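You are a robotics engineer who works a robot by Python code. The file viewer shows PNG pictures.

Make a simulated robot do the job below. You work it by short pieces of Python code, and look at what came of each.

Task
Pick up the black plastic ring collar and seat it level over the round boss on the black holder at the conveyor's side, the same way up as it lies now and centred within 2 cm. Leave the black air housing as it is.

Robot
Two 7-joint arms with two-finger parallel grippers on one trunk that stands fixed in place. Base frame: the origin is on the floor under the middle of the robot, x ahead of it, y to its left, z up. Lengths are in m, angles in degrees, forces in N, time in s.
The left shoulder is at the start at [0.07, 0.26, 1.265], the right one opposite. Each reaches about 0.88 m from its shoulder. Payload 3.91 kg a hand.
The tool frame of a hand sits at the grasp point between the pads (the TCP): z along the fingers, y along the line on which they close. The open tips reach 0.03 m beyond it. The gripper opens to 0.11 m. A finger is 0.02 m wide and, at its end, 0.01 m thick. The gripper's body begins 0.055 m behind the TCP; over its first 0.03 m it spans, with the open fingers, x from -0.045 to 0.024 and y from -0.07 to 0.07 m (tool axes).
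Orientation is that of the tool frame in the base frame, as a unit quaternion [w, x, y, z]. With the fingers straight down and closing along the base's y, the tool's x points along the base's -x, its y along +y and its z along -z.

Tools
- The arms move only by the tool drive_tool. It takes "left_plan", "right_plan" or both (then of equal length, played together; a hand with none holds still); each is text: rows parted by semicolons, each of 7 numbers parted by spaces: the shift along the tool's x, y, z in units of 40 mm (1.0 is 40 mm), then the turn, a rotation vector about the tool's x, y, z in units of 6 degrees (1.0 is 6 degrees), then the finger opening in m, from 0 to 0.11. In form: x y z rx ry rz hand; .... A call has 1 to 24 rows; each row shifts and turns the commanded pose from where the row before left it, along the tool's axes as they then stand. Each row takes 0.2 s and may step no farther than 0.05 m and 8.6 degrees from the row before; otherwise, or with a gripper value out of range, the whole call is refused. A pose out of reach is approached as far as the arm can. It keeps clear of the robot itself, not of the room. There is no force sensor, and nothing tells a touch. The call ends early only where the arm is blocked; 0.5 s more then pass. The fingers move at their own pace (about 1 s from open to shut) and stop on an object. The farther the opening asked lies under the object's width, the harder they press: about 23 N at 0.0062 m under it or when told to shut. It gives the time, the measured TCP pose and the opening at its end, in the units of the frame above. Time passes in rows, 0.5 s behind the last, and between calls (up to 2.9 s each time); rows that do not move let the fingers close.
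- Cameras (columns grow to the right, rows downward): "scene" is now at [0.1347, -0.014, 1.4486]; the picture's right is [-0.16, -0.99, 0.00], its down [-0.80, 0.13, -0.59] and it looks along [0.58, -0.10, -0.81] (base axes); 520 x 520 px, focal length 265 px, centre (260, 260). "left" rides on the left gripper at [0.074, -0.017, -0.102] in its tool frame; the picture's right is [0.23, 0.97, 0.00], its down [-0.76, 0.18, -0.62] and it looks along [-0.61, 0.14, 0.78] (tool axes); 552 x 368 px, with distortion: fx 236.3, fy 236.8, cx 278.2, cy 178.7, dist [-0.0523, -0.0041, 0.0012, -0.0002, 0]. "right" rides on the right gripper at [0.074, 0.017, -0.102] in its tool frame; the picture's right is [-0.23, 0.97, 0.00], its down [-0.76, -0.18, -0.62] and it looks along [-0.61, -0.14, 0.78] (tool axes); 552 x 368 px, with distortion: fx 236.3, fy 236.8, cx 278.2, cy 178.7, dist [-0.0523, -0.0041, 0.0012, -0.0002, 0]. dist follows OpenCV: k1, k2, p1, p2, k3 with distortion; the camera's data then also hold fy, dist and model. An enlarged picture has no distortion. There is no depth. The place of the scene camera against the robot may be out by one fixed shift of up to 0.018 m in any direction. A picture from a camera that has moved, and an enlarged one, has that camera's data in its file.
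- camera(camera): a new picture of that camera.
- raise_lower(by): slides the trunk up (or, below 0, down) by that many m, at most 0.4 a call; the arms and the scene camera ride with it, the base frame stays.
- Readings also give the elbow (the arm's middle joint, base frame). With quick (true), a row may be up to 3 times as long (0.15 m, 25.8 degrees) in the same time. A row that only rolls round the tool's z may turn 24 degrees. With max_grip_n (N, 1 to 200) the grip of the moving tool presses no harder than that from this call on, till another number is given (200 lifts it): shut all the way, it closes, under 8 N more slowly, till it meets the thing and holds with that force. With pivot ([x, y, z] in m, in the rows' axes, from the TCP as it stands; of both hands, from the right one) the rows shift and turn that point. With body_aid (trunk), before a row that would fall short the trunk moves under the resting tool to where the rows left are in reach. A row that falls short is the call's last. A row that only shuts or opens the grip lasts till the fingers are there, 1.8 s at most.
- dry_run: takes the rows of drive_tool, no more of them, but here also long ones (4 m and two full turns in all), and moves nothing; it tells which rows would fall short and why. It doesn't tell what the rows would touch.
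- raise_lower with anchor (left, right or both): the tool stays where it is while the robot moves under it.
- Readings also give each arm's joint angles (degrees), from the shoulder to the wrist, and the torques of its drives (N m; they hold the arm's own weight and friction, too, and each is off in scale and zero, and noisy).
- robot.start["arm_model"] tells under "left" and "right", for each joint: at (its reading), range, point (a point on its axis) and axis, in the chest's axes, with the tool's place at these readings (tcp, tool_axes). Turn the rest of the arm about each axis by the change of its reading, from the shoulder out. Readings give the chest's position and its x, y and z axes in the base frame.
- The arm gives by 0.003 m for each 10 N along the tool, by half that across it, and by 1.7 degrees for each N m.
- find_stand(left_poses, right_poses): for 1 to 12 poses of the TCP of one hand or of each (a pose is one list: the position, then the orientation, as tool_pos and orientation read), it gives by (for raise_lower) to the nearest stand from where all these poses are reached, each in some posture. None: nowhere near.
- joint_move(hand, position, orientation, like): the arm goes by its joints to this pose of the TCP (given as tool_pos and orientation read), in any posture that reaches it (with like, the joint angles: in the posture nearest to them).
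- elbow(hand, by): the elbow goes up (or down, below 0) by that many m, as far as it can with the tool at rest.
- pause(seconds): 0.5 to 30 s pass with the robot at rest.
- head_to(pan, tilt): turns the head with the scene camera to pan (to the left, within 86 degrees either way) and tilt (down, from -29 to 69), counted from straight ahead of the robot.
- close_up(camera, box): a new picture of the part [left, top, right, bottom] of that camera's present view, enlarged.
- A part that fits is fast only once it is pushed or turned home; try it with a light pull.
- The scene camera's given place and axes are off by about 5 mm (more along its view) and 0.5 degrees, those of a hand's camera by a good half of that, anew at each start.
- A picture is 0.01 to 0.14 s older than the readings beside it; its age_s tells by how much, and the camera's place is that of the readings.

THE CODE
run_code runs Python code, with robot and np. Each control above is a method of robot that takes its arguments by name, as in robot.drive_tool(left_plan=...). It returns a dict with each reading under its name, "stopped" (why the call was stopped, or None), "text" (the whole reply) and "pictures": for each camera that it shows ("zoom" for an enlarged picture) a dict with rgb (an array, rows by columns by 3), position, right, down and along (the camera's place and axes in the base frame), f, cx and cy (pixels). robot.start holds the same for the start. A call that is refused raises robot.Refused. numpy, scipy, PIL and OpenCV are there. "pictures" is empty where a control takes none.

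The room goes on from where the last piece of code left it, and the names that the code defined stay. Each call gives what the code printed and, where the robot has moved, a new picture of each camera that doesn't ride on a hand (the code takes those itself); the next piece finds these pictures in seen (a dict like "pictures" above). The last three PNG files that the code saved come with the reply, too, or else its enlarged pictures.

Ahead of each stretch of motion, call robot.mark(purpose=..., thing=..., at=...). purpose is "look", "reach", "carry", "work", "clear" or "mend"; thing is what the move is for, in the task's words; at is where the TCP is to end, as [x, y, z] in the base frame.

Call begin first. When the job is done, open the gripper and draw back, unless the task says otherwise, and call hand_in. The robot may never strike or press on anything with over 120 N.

Request:
begin()

```text
The code runs in /workdir/runs/start0.
time: 0.0
left_tool_pos: [0.5621, 0.1467, 1.1976]
left_orientation: [0.0, 0.0, 1.0, 0.0]
left_width: 0.11
left_joint angles: [122.6, 13.9, -109.5, 82.9, -83.7, 32.6, 155.4]
left_joint torques: [19.1, 1.29, 7.01, -5.77, 0.14, -0.12, 0.08]
left_elbow: [0.3937, 0.3253, 1.4586]
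right_tool_pos: [0.5656, -0.2827, 1.1762]
right_orientation: [0.0, 0.0, 1.0, -0.001]
right_width: 0.11
right_joint angles: [123.1, 29.2, -115.7, 86.9, -83.6, 28.9, 142.9]
right_joint torques: [21.55, -2.62, 6.45, -3.56, 0.0, -0.07, 0.15]
right_elbow: [0.3658, -0.4205, 1.4439]
trunk travel left (down, up): [-0.775, 0.165]
chest position: [0.0006, 0.0009, 1.2642]
chest axes: [[1.0, 0.0, -0.0002], [0.0, 1.0, 0.0001], [0.0002, -0.0001, 1.0]]
head pan, tilt: [-9.4, 54.2]
at 0 s; pictures: scene
```

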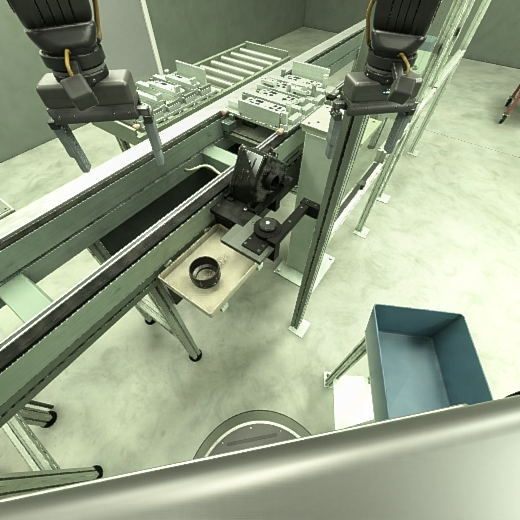

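```python
from PIL import Image
import json
print(robot.start.keys())
s=robot.start['pictures']['scene']
print({k:v for k,v in s.items() if k!='rgb'})
z=robot.close_up(camera='scene', box=[150,140,330,320])
print(z['text'])
Image.fromarray(z['pictures']['zoom']['rgb']).save('z1.png')
for c in ['left','right']:
    p=robot.camera(camera=c)
    print(p['text'])
    pic=p['pictures'][c]
    print({k:v for k,v in pic.items() if k!='rgb'})
    Image.fromarray(pic['rgb']).save(c+'.png')
print(robot.start['arm_model'])
```

```text
dict_keys(['stopped', 'text', 'time', 'left_tool_pos', 'left_orientation', 'left_width', 'left_joint angles', 'left_joint torques', 'left_elbow', 'right_tool_pos', 'right_orientation', 'right_width', 'right_joint angles', 'right_joint torques', 'right_elbow', 'trunk travel left (down, up)', 'chest position', 'chest axes', 'head pan, tilt', 'pictures', 'arm_model'])
{'position': array([ 0.1347, -0.014 ,  1.4486]), 'right': array([-0.1634, -0.9866,  0.    ]), 'down': array([-0.8   ,  0.1325, -0.5852]), 'along': array([ 0.5774, -0.0956, -0.8109]), 'f': 264.9, 'cx': 260.0, 'cy': 260.0, 'age_s': 0.023}
2.89 times; it has an f, cx and cy of its own
taken
{'position': array([0.4878, 0.1296, 1.3001]), 'right': array([-2.276e-01,  9.737e-01, -9.000e-04]), 'down': array([0.762 , 0.1787, 0.6223]), 'along': array([ 0.6062,  0.1409, -0.7827]), 'f': 236.3, 'cx': 278.2, 'cy': 178.7, 'fy': 236.8, 'dist': array([-0.0523, -0.0041,  0.0012, -0.0002,  0.    ]), 'model': 'radial', 'age_s': 0.04}
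taken
{'position': array([ 0.4931, -0.2668,  1.2795]), 'right': array([ 0.2276,  0.9737, -0.001 ]), 'down': array([ 0.762 , -0.1775,  0.6228]), 'along': array([ 0.6063, -0.1426, -0.7823]), 'f': 236.3, 'cx': 278.2, 'cy': 178.7, 'fy': 236.8, 'dist': array([-0.0523, -0.0041,  0.0012, -0.0002,  0.    ]), 'model': 'radial', 'age_s': 0.036}
{'left': {'at': [122.64, 13.91, -109.5, 82.93, -83.65, 32.64, 155.35], 'range': [[-66.0, 170.0], [-23.0, 147.0], [-147.0, 147.0], [2.0, 144.0], [-84.0, 84.0], [-115.0, 115.0], [-172.0, 172.0]], 'point': [[0.0697, 0.1879, 0.0001], [0.0697, 0.2602, 0.0001], [0.1625, 0.2875, 0.0595], [0.3905, 0.3229, 0.1933], [0.523, 0.1299, 0.1885], [0.561, 0.1473, 0.1232], [0.561, 0.1473, 0.0682]], 'axis': [[0.0, -1.0, 0.0001], [-0.5396, 0.0001, 0.8419], [-0.8172, -0.2405, -0.5237], [0.441, 0.324, -0.837], [-0.7654, -0.3513, -0.5393], [-0.4171, 0.9089, -0.0001], [0.0, 0.0001, 1.0]], 'slides': [False, False, False, False, False, False, False], 'tcp': [0.561, 0.1473, -0.0668], 'tool_axes': [[-1.0, -0.0001, 0.0], [-0.0001, 1.0, -0.0001], [0.0, -0.0001, -1.0]]}, 'right': {'at': [123.12, 29.16, -115.66, 86.92, -83.65, 28.89, 142.85], 'range': [[-66.0, 170.0], [-23.0, 147.0], [-147.0, 147.0], [2.0, 144.0], [-84.0, 84.0], [-115.0, 115.0], [-172.0, 172.0]], 'point': [[0.0697, -0.1877, 0.0001], [0.0697, -0.2601, 0.0001], [0.1528, -0.3154, 0.0543], [0.3652, -0.42, 0.177], [0.536, -0.2601, 0.1695], [0.5659, -0.2827, 0.1016], [0.5659, -0.2827, 0.0466]], 'axis': [[0.0, -1.0, 0.0001], [0.5466, -0.0001, -0.8374], [0.7313, -0.4872, 0.4774], [-0.3161, 0.3782, 0.8701], [0.6978, -0.5287, 0.4833], [0.6039, 0.7971, 0.0001], [0.0002, 0.0, -1.0]], 'slides': [False, False, False, False, False, False, False], 'tcp': [0.5659, -0.2827, -0.0884], 'tool_axes': [[-1.0, 0.0, -0.0002], [0.0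, 1.0, 0.0], [0.0002, 0.0, -1.0]]}}
at 0 s; pictures: z1.png, left.png, right.png
```

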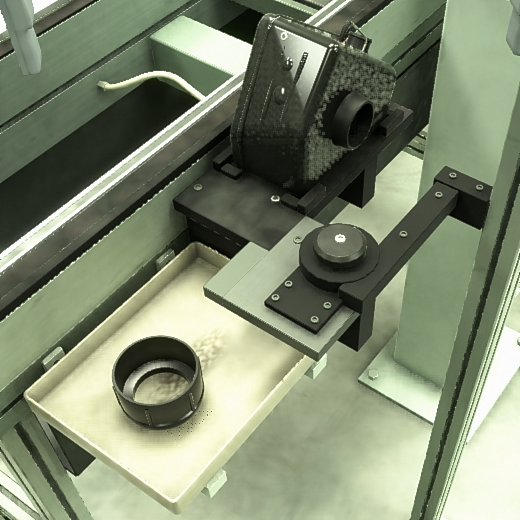

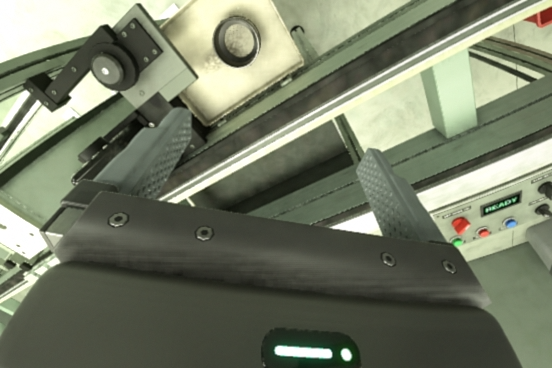

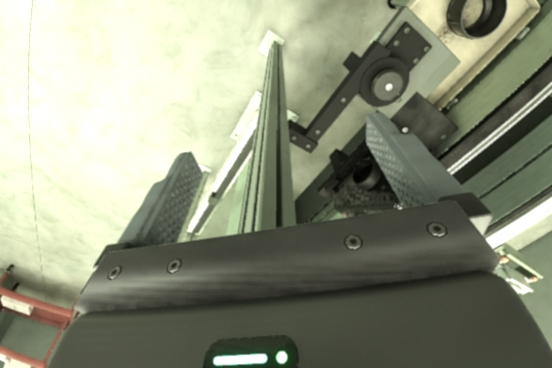

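```python
Z={}
def cu(name,cam,box):
    z=robot.close_up(camera=cam, box=box)
    p=z['pictures']['zoom']; Z[name]=p
    Image.fromarray(p['rgb']).save(name+'.png')
    print(name,p['rgb'].shape,{k:v for k,v in p.items() if k!='rgb'})
    return p
cu('s_ring','scene',[175,242,235,302])
cu('s_boss','scene',[230,195,300,265])
cu('l_ring','left',[195,0,285,90])
```

```text
s_ring (520, 520, 3) {'position': array([ 0.1347, -0.014 ,  1.4486]), 'right': array([-0.1634, -0.9866,  0.    ]), 'down': array([-0.8   ,  0.1325, -0.5852]), 'along': array([ 0.5774, -0.0956, -0.8109]), 'f': 2296.2, 'cx': 736.7, 'cy': 156.0, 'age_s': 0.023}
s_boss (520, 520, 3) {'position': array([ 0.1347, -0.014 ,  1.4486]), 'right': array([-0.1634, -0.9866,  0.    ]), 'down': array([-0.8   ,  0.1325, -0.5852]), 'along': array([ 0.5774, -0.0956, -0.8109]), 'f': 1968.2, 'cx': 222.9, 'cy': 482.9, 'age_s': 0.023}
l_ring (372, 552, 3) {'position': array([0.4878, 0.1296, 1.3001]), 'right': array([-2.276e-01,  9.737e-01, -9.000e-04]), 'down': array([0.762 , 0.1787, 0.6223]), 'along': array([ 0.6062,  0.1409, -0.7827]), 'f': 903.3, 'cx': 428.6, 'cy': 713.7, 'age_s': 0.04}
at 0 s; pictures: s_ring.png, s_boss.png, l_ring.png
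```

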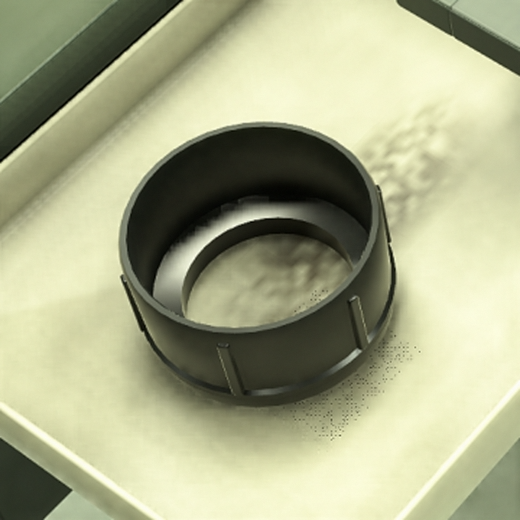

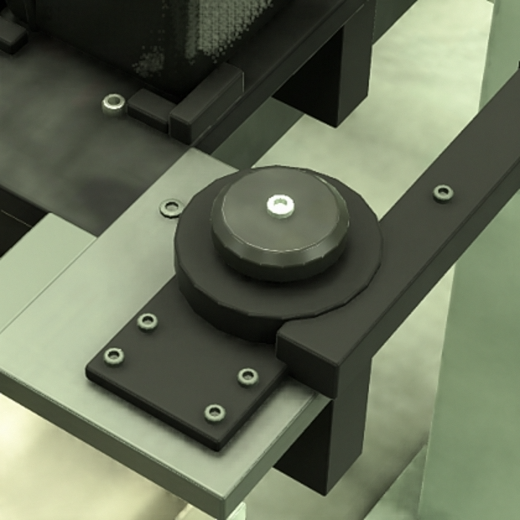

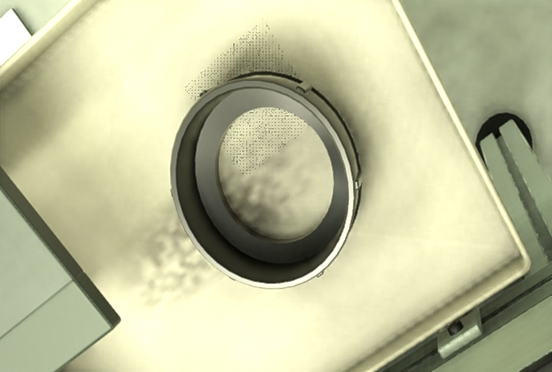

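```python
cu('l_boss','left',[70,10,180,120])
cu('r_boss','right',[340,20,450,130])
cu('r_ring','right',[430,0,530,70])
```

```text
l_boss (372, 552, 3) {'position': array([0.4878, 0.1296, 1.3001]), 'right': array([-2.276e-01,  9.737e-01, -9.000e-04]), 'down': array([0.762 , 0.1787, 0.6223]), 'along': array([ 0.6062,  0.1409, -0.7827]), 'f': 693.9, 'cx': 759.2, 'cy': 546.8, 'age_s': 0.04}
r_boss (372, 552, 3) {'position': array([ 0.4931, -0.2668,  1.2795]), 'right': array([ 0.2276,  0.9737, -0.001 ]), 'down': array([ 0.762 , -0.1775,  0.6228]), 'along': array([ 0.6063, -0.1426, -0.7823]), 'f': 727.1, 'cx': -102.9, 'cy': 522.8, 'age_s': 0.036}
r_ring (372, 552, 3) {'position': array([ 0.4931, -0.2668,  1.2795]), 'right': array([ 0.2276,  0.9737, -0.001 ]), 'down': array([ 0.762 , -0.1775,  0.6228]), 'along': array([ 0.6063, -0.1426, -0.7823]), 'f': 904.2, 'cx': -592.9, 'cy': 804.8, 'age_s': 0.036}
at 0 s; pictures: l_boss.png, r_boss.png, r_ring.png
```

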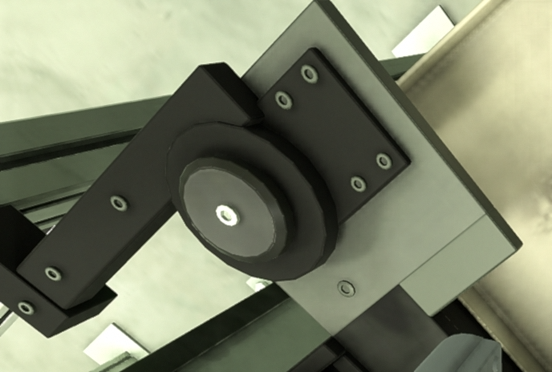

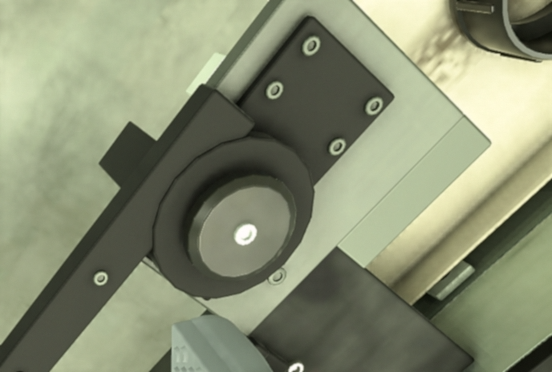

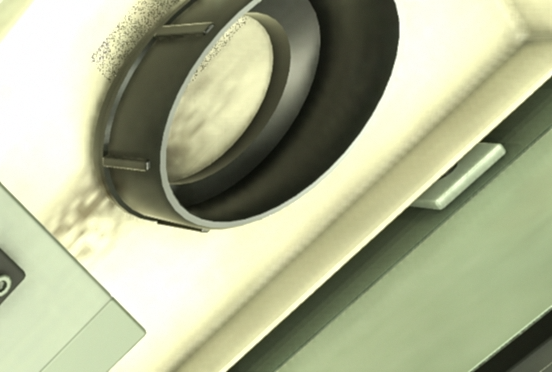

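```python
def ray(p,u,v):
    d=p['along']+p['right']*(u-p['cx'])/p['f']+p['down']*(v-p['cy'])/p.get('fy',p['f'])
    return np.array(p['position']),d/np.linalg.norm(d)
def tri(obs):
    A=np.zeros((3,3));b=np.zeros(3);R=[]
    for n,u,v in obs:
        o,d=ray(Z[n],u,v);M=np.eye(3)-np.outer(d,d);A+=M;b+=M@o;R.append((o,M))
    x=np.linalg.solve(A,b)
    return x.round(4),[round(float(np.linalg.norm(M@(x-o))),4) for o,M in R]
def onz(n,u,v,z):
    o,d=ray(Z[n],u,v);return o+d*(z-o[2])/d[2]
def proj(p,X):
    X=np.atleast_2d(X)-p['position'];z=X@p['along']
    return np.c_[p['cx']+p['f']*(X@p['right'])/z,p['cy']+p.get('fy',p['f'])*(X@p['down'])/z]
pts={'boss':[(280,204),(227,214),(245,234)],'A':[(148,321),(358,184),(338,147)],'B':[(113,356),(384,160),(375,105)],'C':[(248,377),(283,100),(275,89)],'D':[(214,412),(310,73),(311,45)],'arm':[(443,192),(119,203),(100,278)],'g':[(171,207),(346,288),(277,276)]}
for k,v in pts.items():
    o=[(n,)+uv for n,uv in zip(['s_boss','l_boss','r_boss'],v)]
    print(k,tri(o),tri(o[1:]))
for n in ['s_ring','l_ring','r_ring']:
    Image.fromarray(Z[n]['rgb']).resize((Z[n]['rgb'].shape[1]*2,Z[n]['rgb'].shape[0]*2),Image.BICUBIC).save(n+'2.png')
```

```text
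boss (array([ 0.6417, -0.1223,  0.9072]), [0.0032, 0.0027, 0.0022]) (array([ 0.6414, -0.1238,  0.9049]), [0.0016, 0.0016])
A (array([ 0.6204, -0.0677,  0.8756]), [0.0026, 0.0024, 0.0019]) (array([ 0.6201, -0.069 ,  0.874 ]), [0.0016, 0.0016])
B (array([ 0.6049, -0.0525,  0.8758]), [0.003, 0.0026, 0.0021]) (array([ 0.6045, -0.0538,  0.8737]), [0.0017, 0.0017])
C (array([ 0.5872, -0.1007,  0.8757]), [0.0026, 0.0019, 0.0018]) (array([ 0.5868, -0.102 ,  0.8739]), [0.0011, 0.0011])
D (array([ 0.5723, -0.0855,  0.8756]), [0.003, 0.0025, 0.0022]) (array([ 0.5718, -0.0868,  0.8731]), [0.0014, 0.0014])
arm (array([ 0.6558, -0.1903,  0.8884]), [0.003, 0.0022, 0.0021]) (array([ 0.6556, -0.192 ,  0.8861]), [0.0012, 0.0012])
g (array([ 0.6869, -0.087 ,  0.8654]), [0.0034, 0.0028, 0.0022]) (array([ 0.6867, -0.0885,  0.8632]), [0.0016, 0.0016])
at 0 s; pictures: s_ring2.png, l_ring2.png, r_ring2.png
```

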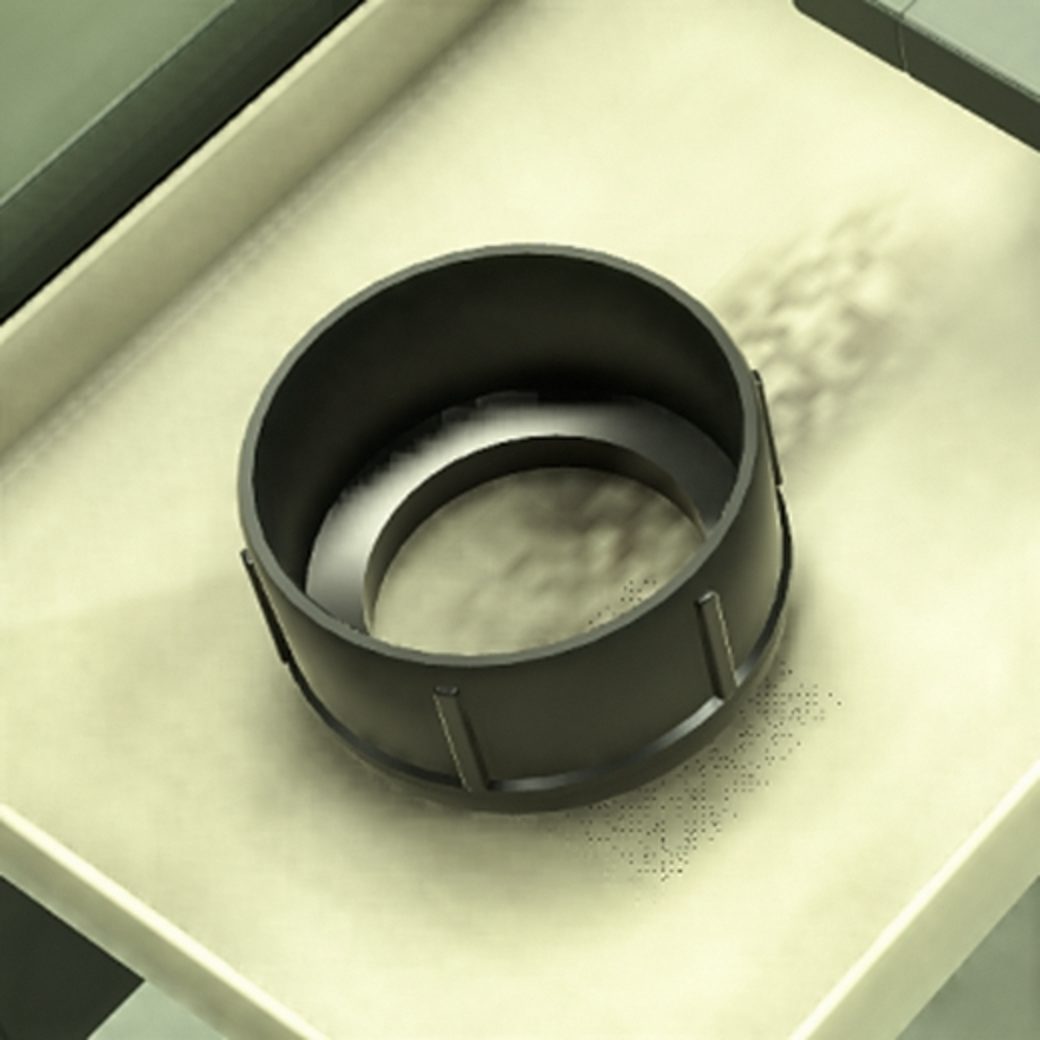

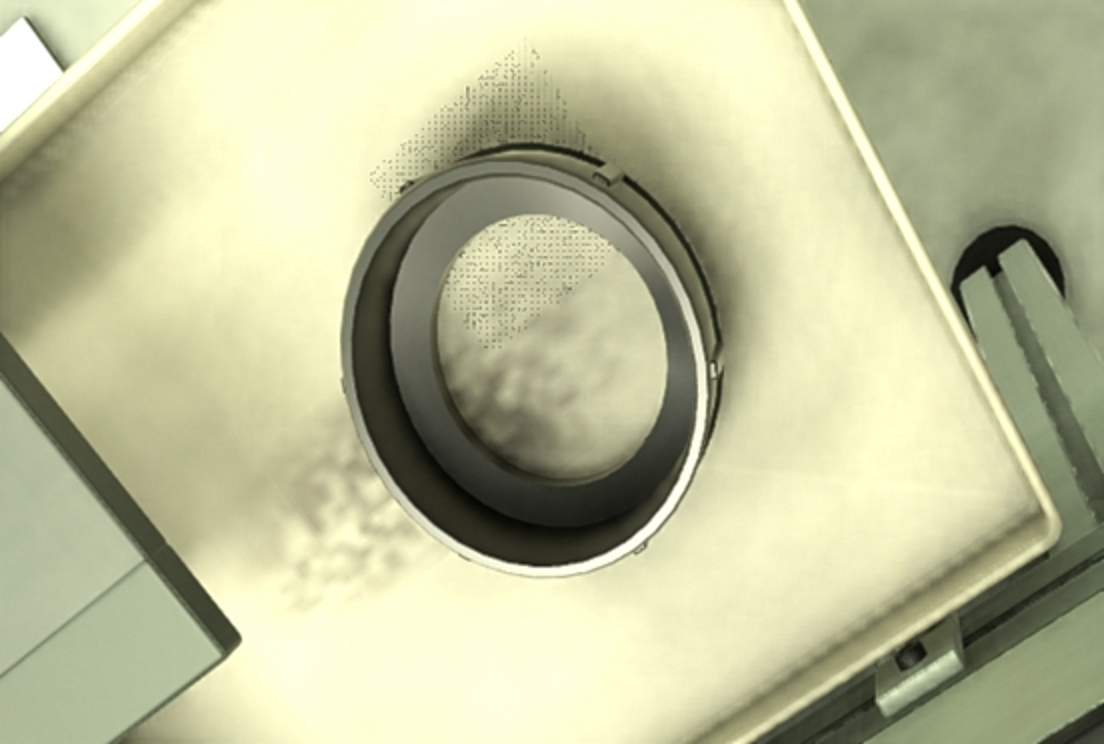

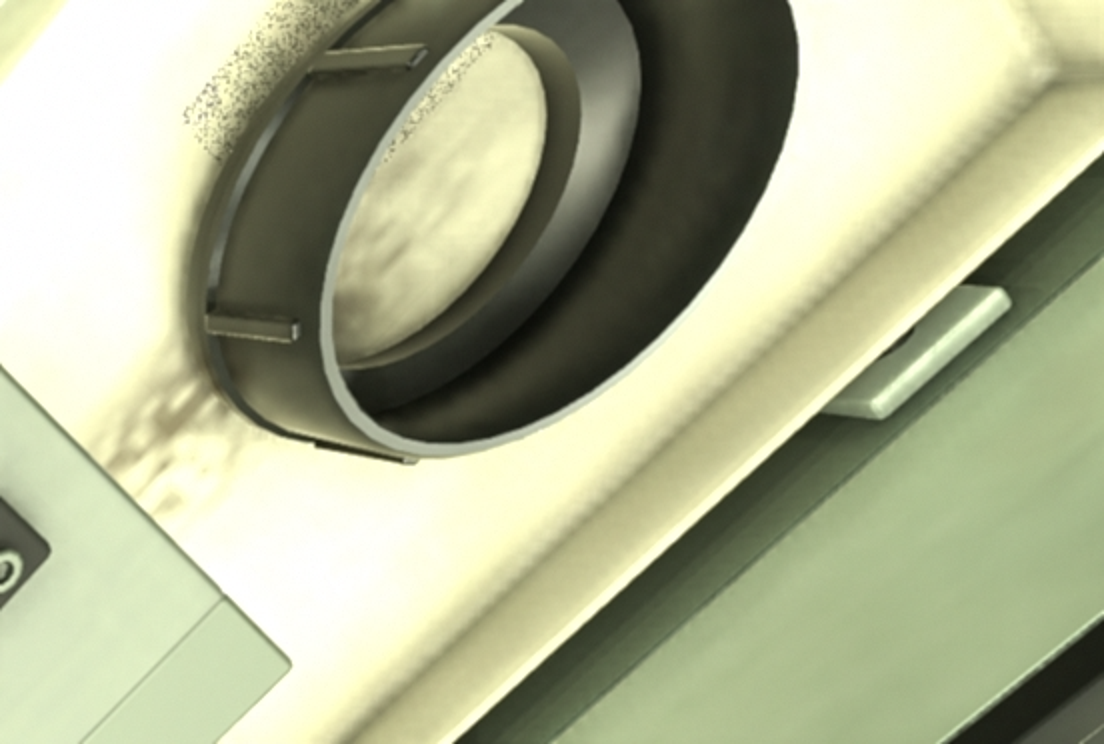

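```python
from scipy.optimize import least_squares
import cv2
def fitc(obs,x0,fix=None):
    def res(x):
        r=[]
        for n,P in obs.items():
            for u,v in P:
                q=onz(n,u,v,x[2]); r.append(np.hypot(q[0]-x[0],q[1]-x[1])-x[3])
        if fix:
            for i,val in fix.items(): r.append(100*(x[i]-val))
        return r
    s=least_squares(res,x0);return s.x.round(4),np.round(s.fun*1000,1)
h=lambda L:[(u/2,v/2) for u,v in L]
rim={'s_ring':h([(530,243),(239,490),(470,666),(759,420),(330,632),(640,611)]),
 'l_ring':h([(342,350),(550,577),(709,390),(505,160),(400,494),(662,518)]),
 'r_ring':h([(320,320),(430,457),(799,55),(660,343),(400,112)])}
print(fitc(rim,[.53,.07,.82,.045]))
print(fitc({k:rim[k] for k in ['l_ring','r_ring']},[.53,.07,.82,.045]))
hole_top={'s_ring':h([(555,435),(364,590),(450,464),(670,478)]),'l_ring':h([(540,213),(667,370),(565,486),(432,325)]),'r_ring':h([(580,110),(500,268),(345,370),(510,25)])}
print('holetop',fitc(hole_top,[.53,.07,.8,.03]))
hole_bot={'s_ring':h([(565,466),(374,620),(450,501),(680,510)]),'l_ring':h([(560,479),(439,325),(470,415)]),'r_ring':h([(547,115),(480,260),(345,360)])}
print('holebot',fitc(hole_bot,[.53,.07,.8,.03]))
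for n in ['s_boss','l_boss','r_boss']:
    Image.fromarray((255*(Z[n]['rgb']/255.)**0.6).astype(np.uint8)).resize((Z[n]['rgb'].shape[1]*2,Z[n]['rgb'].shape[0]*2),Image.BICUBIC).save(n+'2.png')
```

```text
(array([0.5771, 0.0715, 0.8224, 0.0415]), array([ 2.6,  4.3, -1.3, -2.3,  1.4, -4. ,  1.2, -2.4,  0.6,  3.5, -2.6,
       -2.4,  2. ,  1.9, -3.1, -0.7,  1.2]))
(array([0.576 , 0.0706, 0.8207, 0.0417]), array([ 0.4, -1. ,  0.8,  1.9, -2.1, -1.2,  0.2,  2.6, -1.8,  1.7, -1.5]))
holetop (array([0.577 , 0.0714, 0.7827, 0.0299]), array([ 2.1,  3.7,  4. , -1.9,  2.3, -0.9, -3.2, -0.1, -1.5, -3.9,  1. ,
       -1.6]))
holebot (array([0.5773, 0.0728, 0.7734, 0.0292]), array([ 2.2,  3. ,  3.5, -0.6, -2.8,  1.7, -2.1, -2.1, -3.5,  0.5]))
at 0 s; pictures: s_boss2.png, l_boss2.png, r_boss2.png
```

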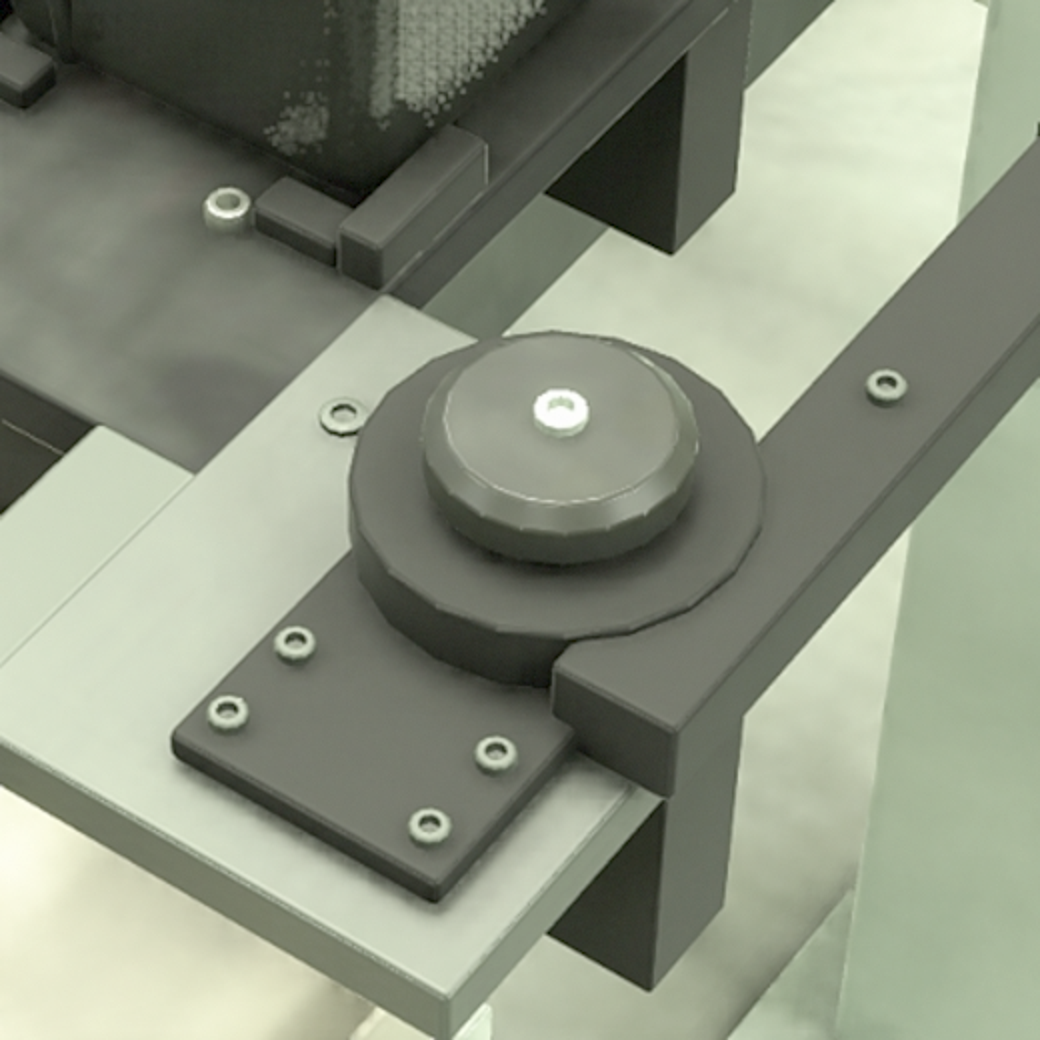

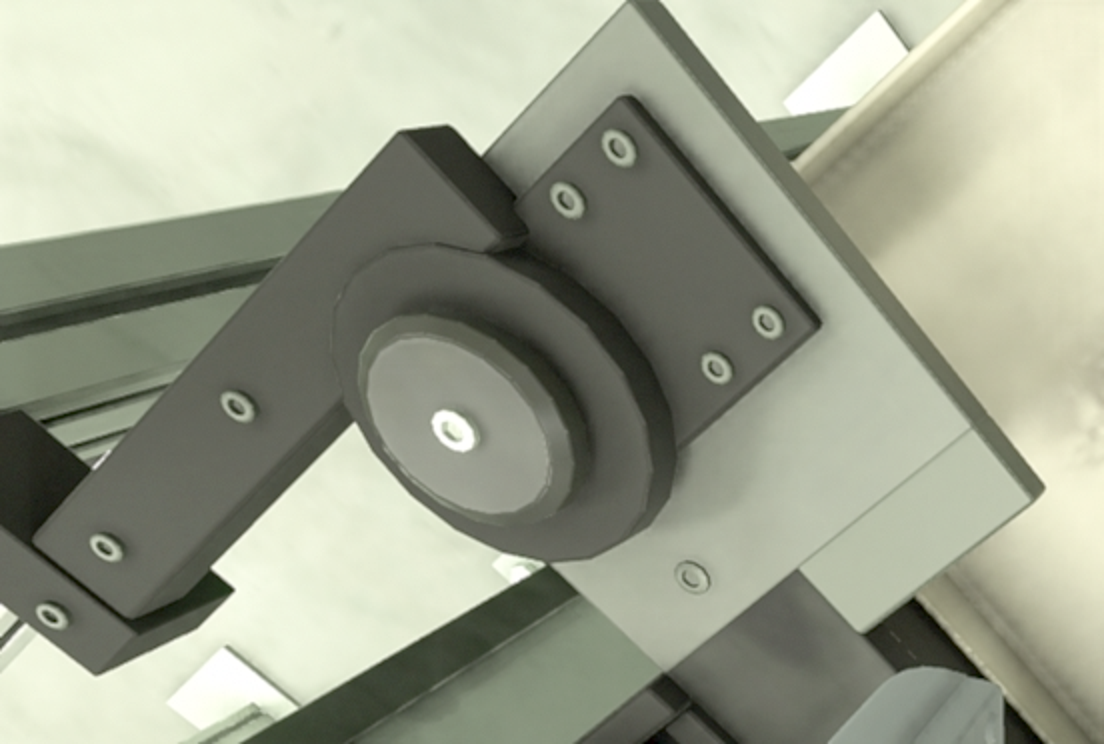

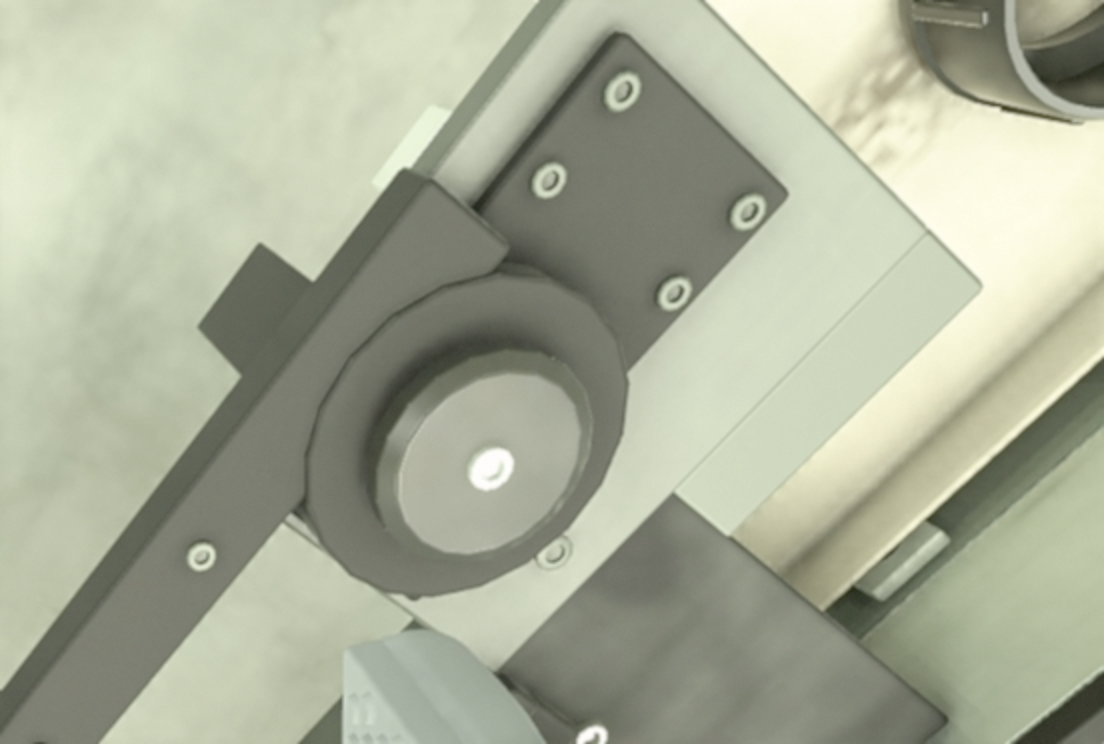

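```python
top={'s_boss':h([(443,420),(555,502),(679,425),(560,333),(480,481),(640,476)]),'l_boss':h([(367,385),(430,336),(552,465),(490,514),(520,390),(405,468)]),'r_boss':h([(398,490),(465,554),(588,430),(525,366),(440,400),(555,512)])}
sh={'s_boss':h([(421,440),(550,531),(698,445),(470,510),(650,507)]),'l_boss':h([(420,313),(573,460),(535,372),(358,375),(500,525)]),'r_boss':h([(383,485),(420,400),(520,349),(595,420)])}
disc={'s_boss':h([(350,490),(385,577),(492,631),(565,640),(690,612),(765,490),(725,395)]),'l_boss':h([(432,242),(335,310),(620,380),(652,490),(580,560),(345,400)]),'r_boss':h([(305,480),(350,356),(450,285),(555,280),(628,385),(620,445),(420,597),(350,572)])}
for nm,ob,x0 in [('top',top,[.641,-.123,.9,.025]),('shoulder',sh,[.641,-.123,.9,.028]),('disc',disc,[.641,-.123,.89,.04])]:
    print(nm,fitc(ob,x0))
    print('   ',fitc({k:ob[k] for k in ['l_boss','r_boss']},x0)[0])
c=fitc({'l_ring':rim['l_ring']},[.576,.07,.821,.04],{2:.821})[0];print(c)
for u,v in h([(714,370),(640,547),(465,556),(343,385),(407,185),(603,178)]):
    q=onz('l_ring',u,v,.815);print(np.degrees(np.arctan2(q[1]-c[1],q[0]-c[0])).round(1),np.hypot(q[1]-c[1],q[0]-c[0]).round(4))
cu('s_all','scene',[150,140,330,320])
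cu('s_house','scene',[215,130,335,250])
cu('r_house','right',[270,110,450,230])
cu('l_tray','left',[140,0,380,160])
```

```text
top (array([ 0.6417, -0.1215,  0.9058,  0.0221]), array([ 1.7, -2.2, -1.2,  2.2,  0. , -3.6,  0.3,  2.3, -0. , -2.9,  1.7,
       -2.1,  2.7,  1.3, -1.5,  0. ,  1.8, -0.5]))
    [ 0.6414 -0.1224  0.9035  0.0224]
shoulder (array([ 0.641 , -0.1213,  0.9023,  0.0255]), array([ 2.3, -2.2, -0.9,  0.2, -2.8,  2.5,  0.1,  2.5,  0.8, -1.7,  2. ,
        0.4, -1.1, -2.1]))
    [ 0.6405 -0.1223  0.9003  0.0255]
disc (array([ 0.6423, -0.1226,  0.8873,  0.0399]), array([ 2.7,  2.3, -0.7, -1.7, -1.8, -2.7, -0.5,  2.8,  0.8, -0.6, -0.3,
       -2.4, -0.5,  1.5,  1.4, -0.1, -0.7, -1.1, -0.6,  1.1,  1. ]))
    [ 0.642  -0.1236  0.8865  0.0401]
[0.574  0.0707 0.821  0.0419]
104.6 0.043
44.7 0.0436
-14.8 0.0443
-74.2 0.0445
-134.5 0.0436
165.2 0.0431
s_all (520, 520, 3) {'position': array([ 0.1347, -0.014 ,  1.4486]), 'right': array([-0.1634, -0.9866,  0.    ]), 'down': array([-0.8   ,  0.1325, -0.5852]), 'along': array([ 0.5774, -0.0956, -0.8109]), 'f': 765.4, 'cx': 317.8, 'cy': 346.7, 'age_s': 0.023}
s_house (520, 520, 3) {'position': array([ 0.1347, -0.014 ,  1.4486]), 'right': array([-0.1634, -0.9866,  0.    ]), 'down': array([-0.8   ,  0.1325, -0.5852]), 'along': array([ 0.5774, -0.0956, -0.8109]), 'f': 1148.1, 'cx': 195.0, 'cy': 563.3, 'age_s': 0.023}
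r_house (372, 552, 3) {'position': array([ 0.4931, -0.2668,  1.2795]), 'right': array([ 0.2276,  0.9737, -0.001 ]), 'down': array([ 0.762 , -0.1775,  0.6228]), 'along': array([ 0.6063, -0.1426, -0.7823]), 'f': 698.4, 'cx': 24.3, 'cy': 213.6, 'age_s': 0.036}
l_tray (372, 552, 3) {'position': array([0.4878, 0.1296, 1.3001]), 'right': array([-2.276e-01,  9.737e-01, -9.000e-04]), 'down': array([0.762 , 0.1787, 0.6223]), 'along': array([ 0.6062,  0.1409, -0.7827]), 'f': 513.2, 'cx': 319.2, 'cy': 412.7, 'age_s': 0.04}
at 0 s; pictures: s_house.png, r_house.png, l_tray.png
```

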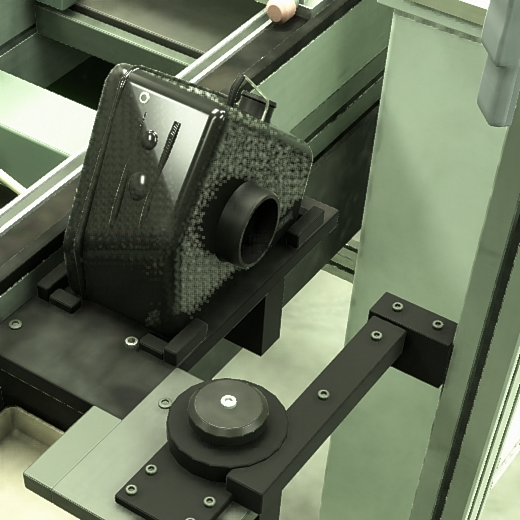

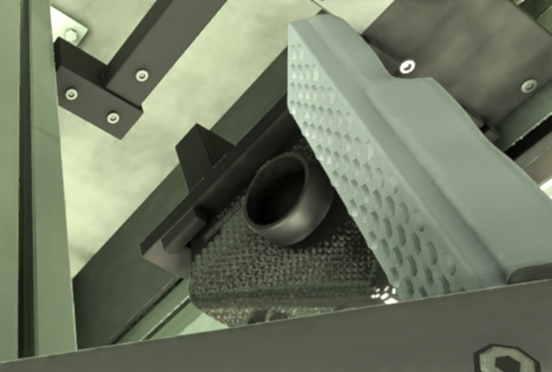

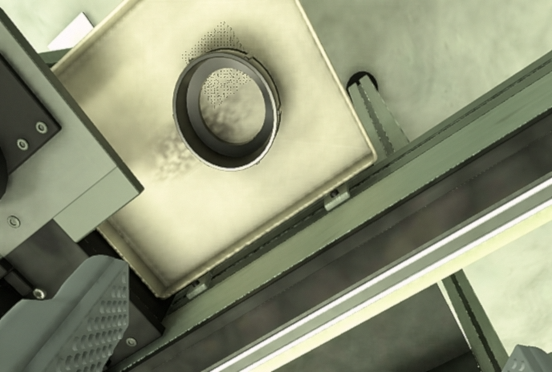

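```python
def st(x): return np.array([(x[0]-x[1])/2**.5,(x[0]+x[1])/2**.5,x[2]]).round(4)
print('ring',st([.575,.071,.821]),'boss',st([.6415,-.1225,.887]))
def T(nm,o):
    x,r=tri(o);print(nm,x,st(x),r)
T('gray corner',[('s_all',205,288),('l_boss',519,243),('r_boss',490,144)])
T('tray corner near-left',[('s_all',26,396),('l_tray',375,161)])
T('tray corner far',[('s_all',194,242),('l_tray',165,297)])
T('black plate screw',[('s_house',15,324),('l_tray',131,342),('r_house',529,86)])
T('bright screw',[('s_house',131,341),('l_tray',38,293),('r_house',407,66)])
T('arm screw 2',[('s_house',376,335),('l_boss',53,273),('r_house',142,75)])
T('bracket screw',[('s_house',438,324),('r_house',72,94)])
T('housing port centre',[('s_house',259,232),('r_house',275,192)])
T('housing top corner',[('s_house',222,112),('r_house',385,295)])
print('housing foot',st(onz('s_house',168,338,.86)))
# conveyor rail lines: intersect planes from scene and left camera
def plane(n,a,b):
    o,d1=ray(Z[n],*a);_,d2=ray(Z[n],*b);nn=np.cross(d1,d2);return o,nn/np.linalg.norm(nn)
for z in [.86,.88,.9,.92,.94,.96]:
    print(z,'scene edge',st(onz('s_all',0,305,z))[1],st(onz('s_all',100,229,z))[1],'white',st(onz('s_all',0,262,z))[1],'left',st(onz('l_tray',552,100,z))[1],st(onz('l_tray',300,262,z))[1],'white',st(onz('l_tray',552,170,z))[1])
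cu('s_rail','scene',[130,180,250,300])
cu('s_lh','scene',[20,20,190,190])
cu('s_rh','scene',[290,10,460,180])
```

```text
ring [0.3564 0.4568 0.821 ] boss [0.5402 0.367  0.887 ]
gray corner [0.639  0.015  0.8622] [0.4412 0.4624 0.8622] [0.0027, 0.005, 0.0033]
tray corner near-left [0.5819 0.2038 0.8043] [0.2674 0.5556 0.8043] [0.0018, 0.0018]
tray corner far [0.7547 0.0269 0.8121] [0.5146 0.5527 0.8121] [0.0013, 0.0013]
black plate screw [0.7845 0.0097 0.8644] [0.5479 0.5616 0.8644] [0.0035, 0.003, 0.002]
bright screw [ 0.7485 -0.072   0.8683] [0.5802 0.4784 0.8683] [0.0036, 0.0029, 0.0023]
arm screw 2 [ 0.7058 -0.2401  0.888 ] [0.6689 0.3293 0.888 ] [0.0031, 0.0023, 0.0022]
bracket screw [ 0.7116 -0.2858  0.8868] [0.7053 0.3011 0.8868] [0.0018, 0.0018]
housing port centre [ 0.7939 -0.1704  0.9179] [0.6819 0.4409 0.9179] [0.001, 0.001]
housing top corner [ 0.7941 -0.141   1.0169] [0.6612 0.4618 1.0169] [0.0003, 0.0003]
housing foot [0.6054 0.4679 0.86  ]
0.86 scene edge 0.6173 0.6117 white 0.6616 left 0.5738 0.5794 white 0.6216
0.88 scene edge 0.5992 0.5938 white 0.6421 left 0.5675 0.5729 white 0.6132
0.9 scene edge 0.5811 0.5759 white 0.6225 left 0.5613 0.5664 white 0.6048
0.92 scene edge 0.5631 0.558 white 0.6029 left 0.555 0.5599 white 0.5964
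0.94 scene edge 0.545 0.5402 white 0.5833 left 0.5488 0.5534 white 0.588
0.96 scene edge 0.5269 0.5223 white 0.5637 left 0.5426 0.5469 white 0.5796
s_rail (520, 520, 3) {'position': array([ 0.1347, -0.014 ,  1.4486]), 'right': array([-0.1634, -0.9866,  0.    ]), 'down': array([-0.8   ,  0.1325, -0.5852]), 'along': array([ 0.5774, -0.0956, -0.8109]), 'f': 1148.1, 'cx': 563.3, 'cy': 346.7, 'age_s': 0.023}
s_lh (520, 520, 3) {'position': array([ 0.1347, -0.014 ,  1.4486]), 'right': array([-0.1634, -0.9866,  0.    ]), 'down': array([-0.8   ,  0.1325, -0.5852]), 'along': array([ 0.5774, -0.0956, -0.8109]), 'f': 810.4, 'cx': 734.1, 'cy': 734.1, 'age_s': 0.023}
s_rh (520, 520, 3) {'position': array([ 0.1347, -0.014 ,  1.4486]), 'right': array([-0.1634, -0.9866,  0.    ]), 'down': array([-0.8   ,  0.1325, -0.5852]), 'along': array([ 0.5774, -0.0956, -0.8109]), 'f': 810.4, 'cx': -91.8, 'cy': 764.7, 'age_s': 0.023}
at 0 s; pictures: s_rail.png, s_lh.png, s_rh.png
```

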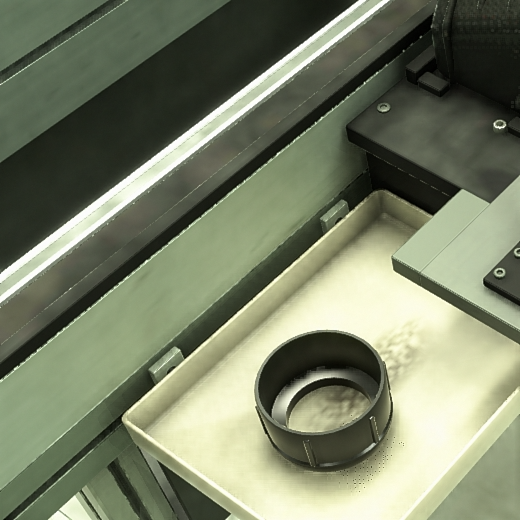

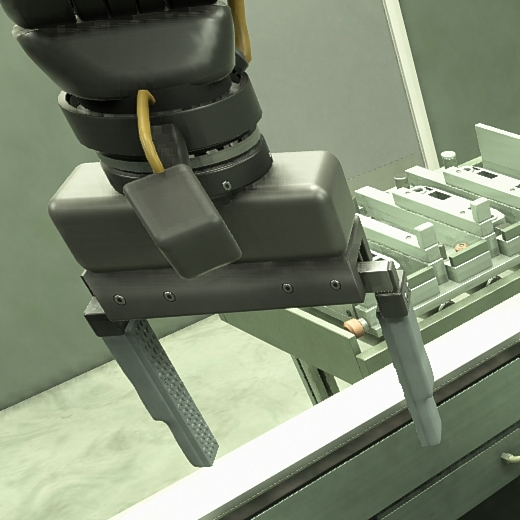

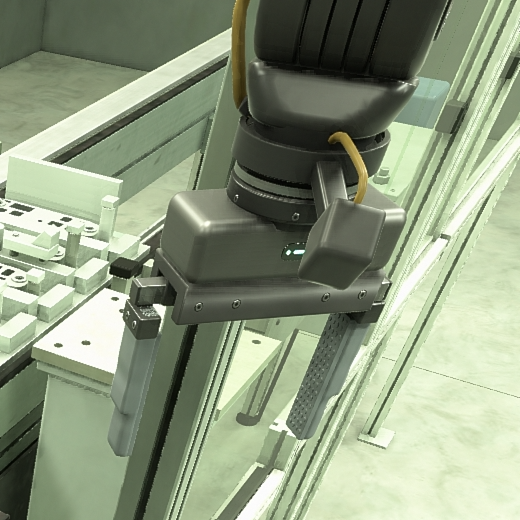

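```python
from scipy.spatial.transform import Rotation as Rot
def q2R(q): return Rot.from_quat([q[1],q[2],q[3],q[0]])
def R2q(R): x,y,z,w=R.as_quat(); return [w,x,y,z]
R0=q2R([0,0,1,0])
def Ryaw(a): return Rot.from_euler('z',a,degrees=True)*R0
def rows(p,R,poses):
    out=[];p=np.array(p,float)
    for q,S,w in poses:
        d=R.inv().apply(np.array(q)-p)/.04
        r=np.degrees((R.inv()*S).as_rotvec())/6
        out.append(' '.join('%.4f'%v for v in [*d,*r,w]));p=np.array(q,float);R=S
    return '; '.join(out)
p0=np.array(robot.start['left_tool_pos']);Rs=q2R(robot.start['left_orientation'])
for yaw in [-15,45]:
    W=[([.575,.071,.90],Ryaw(yaw),.11),([.575,.071,.815],Ryaw(yaw),.11),([.575,.071,.97],Ryaw(yaw),.11),([.6415,-.1225,.97],Ryaw(yaw),.11),([.6415,-.1225,.929],Ryaw(yaw),.11),([.62,-.1,1.05],Ryaw(yaw),.11)]
    r=robot.dry_run(left_plan=rows(p0,Rs,W));print(yaw,r['text'])
```

```text
-15 left hand would fall short: row 4, 5, 6 (row 4: joint 2 at its end (1 is at the shoulder); short by 0.07 m and 0.0 degrees; no clear posture reaches the last pose from here; it does with the tool turned by [-4.0, -14.0, 0.0] degrees about the base axes; with body_aid the robot looks for a place from which the rows are in reach)
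45 left hand would fall short: row 1, 2, 3, 4, 5, 6 (row 1: joint 5, 7 at its end (1 is at the shoulder); short by 0.218 m and 32.0 degrees; no clear posture reaches the last pose from here; it does with the tool turned by [-11.0, -11.0, 0.0] degrees about the base axes; with body_aid the robot looks for a place from which the rows are in reach)
at 0 s; pictures: scene
```

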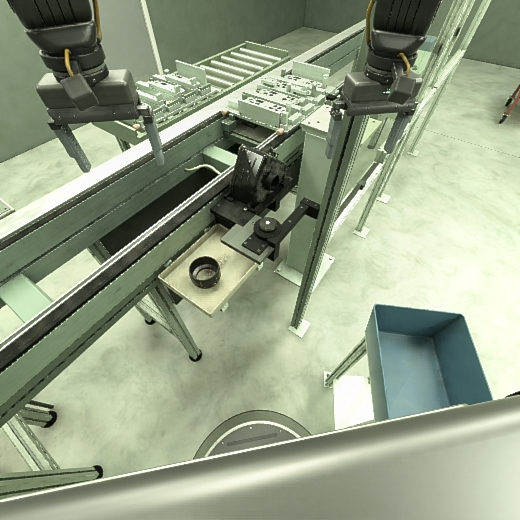

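```python
pr=np.array(robot.start['right_tool_pos']);Rr=q2R(robot.start['right_orientation'])
for yaw in [-15,45,105]:
    W=[([.575,.0,1.0],Ryaw(yaw),.11),([.575,.071,.90],Ryaw(yaw),.11),([.575,.071,.815],Ryaw(yaw),.11),([.575,.071,.97],Ryaw(yaw),.11),([.6415,-.1225,.97],Ryaw(yaw),.11),([.6415,-.1225,.929],Ryaw(yaw),.11),([.62,-.1,1.05],Ryaw(yaw),.11)]
    r=robot.dry_run(right_plan=rows(pr,Rr,W));print('R',yaw,r['text'])
    print(robot.find_stand(right_poses=[list(p)+R2q(R) for p,R,w in W])['text'])
for yaw,y2 in [(-15,-45),(-15,-75),(-75,-75),(-75,-100)]:
    W=[([.575,.071,.90],Ryaw(yaw),.11),([.575,.071,.815],Ryaw(yaw),.11),([.575,.071,.97],Ryaw(yaw),.11),([.6415,-.1225,.97],Ryaw(y2),.11),([.6415,-.1225,.929],Ryaw(y2),.11),([.62,-.1,1.05],Ryaw(y2),.11)]
    r=robot.dry_run(left_plan=rows(p0,Rs,W));print('L',yaw,y2,r['text'])
    print(robot.find_stand(left_poses=[list(p)+R2q(R) for p,R,w in W])['text'])
```

```text
R -15 right hand would fall short: row 2, 3, 4, 5 (row 2: the arm would meet the other arm; short by 0.086 m and 0.0 degrees; another posture of the arm reaches the last pose; with body_aid the robot looks for a place from which the rows are in reach)
by: None
R 45 right hand would fall short: row 2, 3, 4 (row 2: the arm would meet the other arm; short by 0.072 m and 0.0 degrees; another posture of the arm reaches the last pose; with body_aid the robot looks for a place from which the rows are in reach)
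by: None
R 105 right hand would fall short: row 2, 3, 4 (row 2: the arm would meet the other arm; short by 0.072 m and 0.0 degrees; another posture of the arm reaches the last pose; with body_aid the robot looks for a place from which the rows are in reach)
by: None
L -15 -45 left hand would fall short: row 4, 5, 6 (row 4: joint 2 at its end (1 is at the shoulder); short by 0.07 m and 10.0 degrees; no clear posture reaches the last pose from here; it does with the tool turned by [0.0, -15.0, 0.0] degrees about the base axes; with body_aid the robot looks for a place from which the rows are in reach)
by: None
L -15 -75 left hand would fall short: row 4, 5, 6 (row 4: joint 2 at its end (1 is at the shoulder); short by 0.073 m and 21.0 degrees; no clear posture reaches the last pose from here; it does with the tool turned by [-7.0, -13.0, 0.0] degrees about the base axes; with body_aid the robot looks for a place from which the rows are in reach)
by: None
L -75 -75 left hand would fall short: row 4, 5, 6 (row 4: joint 2 at its end (1 is at the shoulder); short by 0.075 m and 0.0 degrees; no clear posture reaches the last pose from here; it does with the tool turned by [-7.0, -13.0, 0.0] degrees about the base axes; with body_aid the robot looks for a place from which the rows are in reach)
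by: None
L -75 -100 left hand would fall short: row 4, 5, 6 (row 4: joint 2 at its end (1 is at the shoulder); short by 0.075 m and 9.0 degrees; no clear posture reaches the last pose from here; it does with the tool turned by [-3.0, -15.0, 0.0] degrees about the base axes; with body_aid the robot looks for a place from which the rows are in reach)
by: None
at 0 s; pictures: scene
```

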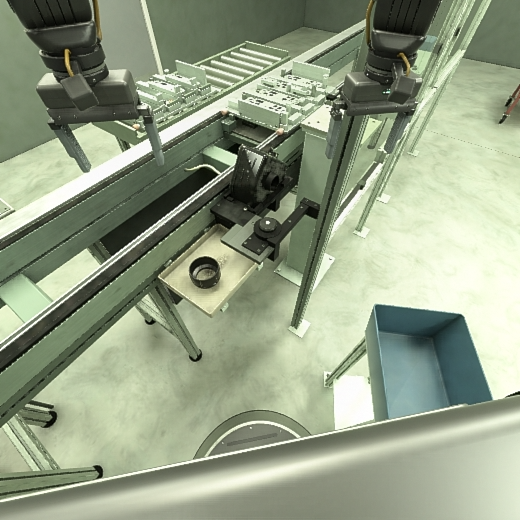

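```python
def Rt(yaw,tilt): return Rot.from_euler('z',yaw,degrees=True)*Rot.from_euler('y',-tilt,degrees=True)*R0
print(Rt(-15,25).as_matrix().round(3))
for yaw,y2,tilt in [(-15,-15,15),(-15,-15,20),(-15,-15,25),(-15,-15,30),(-15,-35,20),(-15,-35,25),(-15,-35,30)]:
    W=[([.575,.071,.90],Rt(yaw,tilt),.11),([.575,.071,.81],Rt(yaw,tilt),.11),([.575,.071,.97],Rt(yaw,tilt),.11),([.6415,-.1225,.97],Rt(y2,tilt),.11),([.6415,-.1225,.925],Rt(y2,tilt),.11),([.65,-.135,.925],Rt(y2,tilt),.11),([.59,-.08,1.03],Rt(y2,tilt),.11)]
    r=robot.dry_run(left_plan=rows(p0,Rs,W));print('L',yaw,y2,tilt,r['text'])
AM=robot.start['arm_model']
chest=np.array(robot.start['chest position'])
def fk(h,q):
    m=AM[h];R=Rot.identity();t=np.zeros(3);P=[]
    for i in range(7):
        a=np.array(m['axis'][i]);a=a/np.linalg.norm(a);p=np.array(m['point'][i])
        P.append(R.apply(p)+t)
        Ri=Rot.from_rotvec(a*np.radians(q[i]-m['at'][i]))
        t=R.apply(p-Ri.apply(p))+t;R=R*Ri
    return R.apply(m['tcp'])+t,R*Rot.from_matrix(np.array(m['tool_axes']).T),np.array(P)
def ik(h,p,R,q0,ch=chest,wm=1e-4):
    rg=np.array(AM[h]['range']);mid=rg.mean(1);hw=(rg[:,1]-rg[:,0])/2
    def res(q):
        a,B,_=fk(h,q)
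        return np.r_[(a+ch-p)*10,(B*R.inv()).as_rotvec()*2,0.01*((q-mid)/hw)**6]
    s=least_squares(res,np.clip(q0,rg[:,0]+.01,rg[:,1]-.01),bounds=(rg[:,0],rg[:,1]),x_scale=50)
    return s.x,np.linalg.norm(s.fun[:3])/10
for hnd,yaw,tilt in [('left',-15,0),('left',-15,20),('left',-15,30),('left',-35,25),('right',-15,0),('right',45,0)]:
    q=np.array(AM[hnd]['at'])
    for p in [[.575,.071,.9],[.575,.071,.81],[.6415,-.1225,.97],[.6415,-.1225,.925]]:
        q,e=ik(hnd,np.array(p),Rt(yaw,tilt),q);print(hnd,yaw,tilt,p,q.round(0),round(e,4),(fk(hnd,q)[2][3]+chest).round(3))
```

```text
[[-0.875  0.259  0.408]
 [ 0.235  0.966 -0.109]
 [-0.423  0.    -0.906]]
L -15 -15 15 left hand would fall short: row 4, 5, 6, 7 (row 4: joint 2 at its end (1 is at the shoulder); short by 0.017 m and 0.0 degrees; another posture of the arm reaches the last pose; with body_aid the robot looks for a place from which the rows are in reach)
L -15 -15 20 left hand would fall short: row 6, 7 (row 6: the arm would meet the robot's body; short by 0.004 m and 0.0 degrees; another posture of the arm reaches the last pose; with body_aid the robot looks for a place from which the rows are in reach)
L -15 -15 25 every row is in reach
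L -15 -15 30 every row is in reach
L -15 -35 20 left hand would fall short: row 6 (row 6: joint 2 at its end (1 is at the shoulder); short by 0.006 m and 0.0 degrees; another posture of the arm reaches the last pose; with body_aid the robot looks for a place from which the rows are in reach)
L -15 -35 25 every row is in reach
L -15 -35 30 every row is in reach
left -15 0 [0.575, 0.071, 0.9] [  90.    3. -114.   71.  -67.    8.  144.] 0.0 [0.45  0.253 1.251]
left -15 0 [0.575, 0.071, 0.81] [  77.    1. -110.   57.  -66.    0.  134.] 0.0 [0.438 0.236 1.171]
left -15 0 [0.6415, -0.1225, 0.97] [  98.  -23. -133.   42.  -49.   35.  154.] 0.0266 [0.409 0.092 1.29 ]
left -15 0 [0.6415, -0.1225, 0.925] [  92.  -23. -132.   40.  -49.   31.  152.] 0.029 [0.41  0.092 1.257]
left -15 20 [0.575, 0.071, 0.9] [  83.   13. -102.   90.  -66.  -24.  149.] 0.0 [0.442 0.317 1.212]
left -15 20 [0.575, 0.071, 0.81] [ 66.  13. -91.  78. -62. -35. 131.] 0.0 [0.414 0.317 1.112]
left -15 20 [0.6415, -0.1225, 0.97] [ 68. -22. -36.  34. -66. -70.  91.] 0.0 [0.399 0.102 1.16 ]
left -15 20 [0.6415, -0.1225, 0.925] [ 63. -21. -39.  35. -55. -69.  82.] 0.0 [0.39  0.107 1.129]
left -15 30 [0.575, 0.071, 0.9] [ 76.  17. -95.  96. -66. -40. 146.] 0.0 [0.43  0.342 1.174]
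left -15 30 [0.575, 0.071, 0.81] [ 32.  11. -41.  86. -51. -69.  78.] 0.0 [0.291 0.311 0.96 ]
left -15 30 [0.6415, -0.1225, 0.97] [ 77. -15. -76.  49. -69. -41. 125.] 0.0 [0.421 0.134 1.193]
left -15 30 [0.6415, -0.1225, 0.925] [ 64. -15. -59.  49. -58. -59. 101.] 0.0 [0.399 0.139 1.119]
left -35 25 [0.575, 0.071, 0.9] [ 79.  20. -98.  94. -58. -26. 122.] 0.0 [0.429 0.361 1.191]
left -35 25 [0.575, 0.071, 0.81] [ 62.  19. -87.  83. -53. -33. 102.] 0.0 [0.396 0.356 1.095]
left -35 25 [0.6415, -0.1225, 0.97] [ 85. -14. -93.  49. -63. -13. 114.] 0.0 [0.429 0.142 1.233]
left -35 25 [0.6415, -0.1225, 0.925] [ 76. -14. -83.  43. -62. -24. 102.] 0.0 [0.421 0.139 1.184]
right -15 0 [0.575, 0.071, 0.9] [  84.  -22. -110.   33.  -75.   12.  163.] 0.0 [ 0.406 -0.087  1.217]
right -15 0 [0.575, 0.071, 0.81] [  78.  -23. -129.   34.  -58.   19.  172.] 0.0065 [ 0.397 -0.089  1.172]
right -15 0 [0.6415, -0.1225, 0.97] [  96.    4. -115.   56.  -73.   18.  159.] 0.0 [ 0.449 -0.256  1.29 ]
right -15 0 [0.6415, -0.1225, 0.925] [  90.    3. -113.   51.  -72.   14.  155.] 0.0 [ 0.45  -0.25   1.252]
right 45 0 [0.575, 0.071, 0.9] [  88.  -22. -122.   40.  -67.   21.  112.] 0.0 [ 0.41  -0.092  1.234]
right 45 0 [0.575, 0.071, 0.81] [  78.  -23. -130.   35.  -56.   21.  114.] 0.0065 [ 0.398 -0.09   1.175]
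right 45 0 [0.6415, -0.1225, 0.97] [  98.    3. -122.   58.  -67.   23.  103.] 0.0 [ 0.448 -0.253  1.303]
right 45 0 [0.6415, -0.1225, 0.925] [  92.    2. -120.   54.  -67.   19.  100.] 0.0 [ 0.45  -0.248  1.265]
at 0 s; pictures: scene
```

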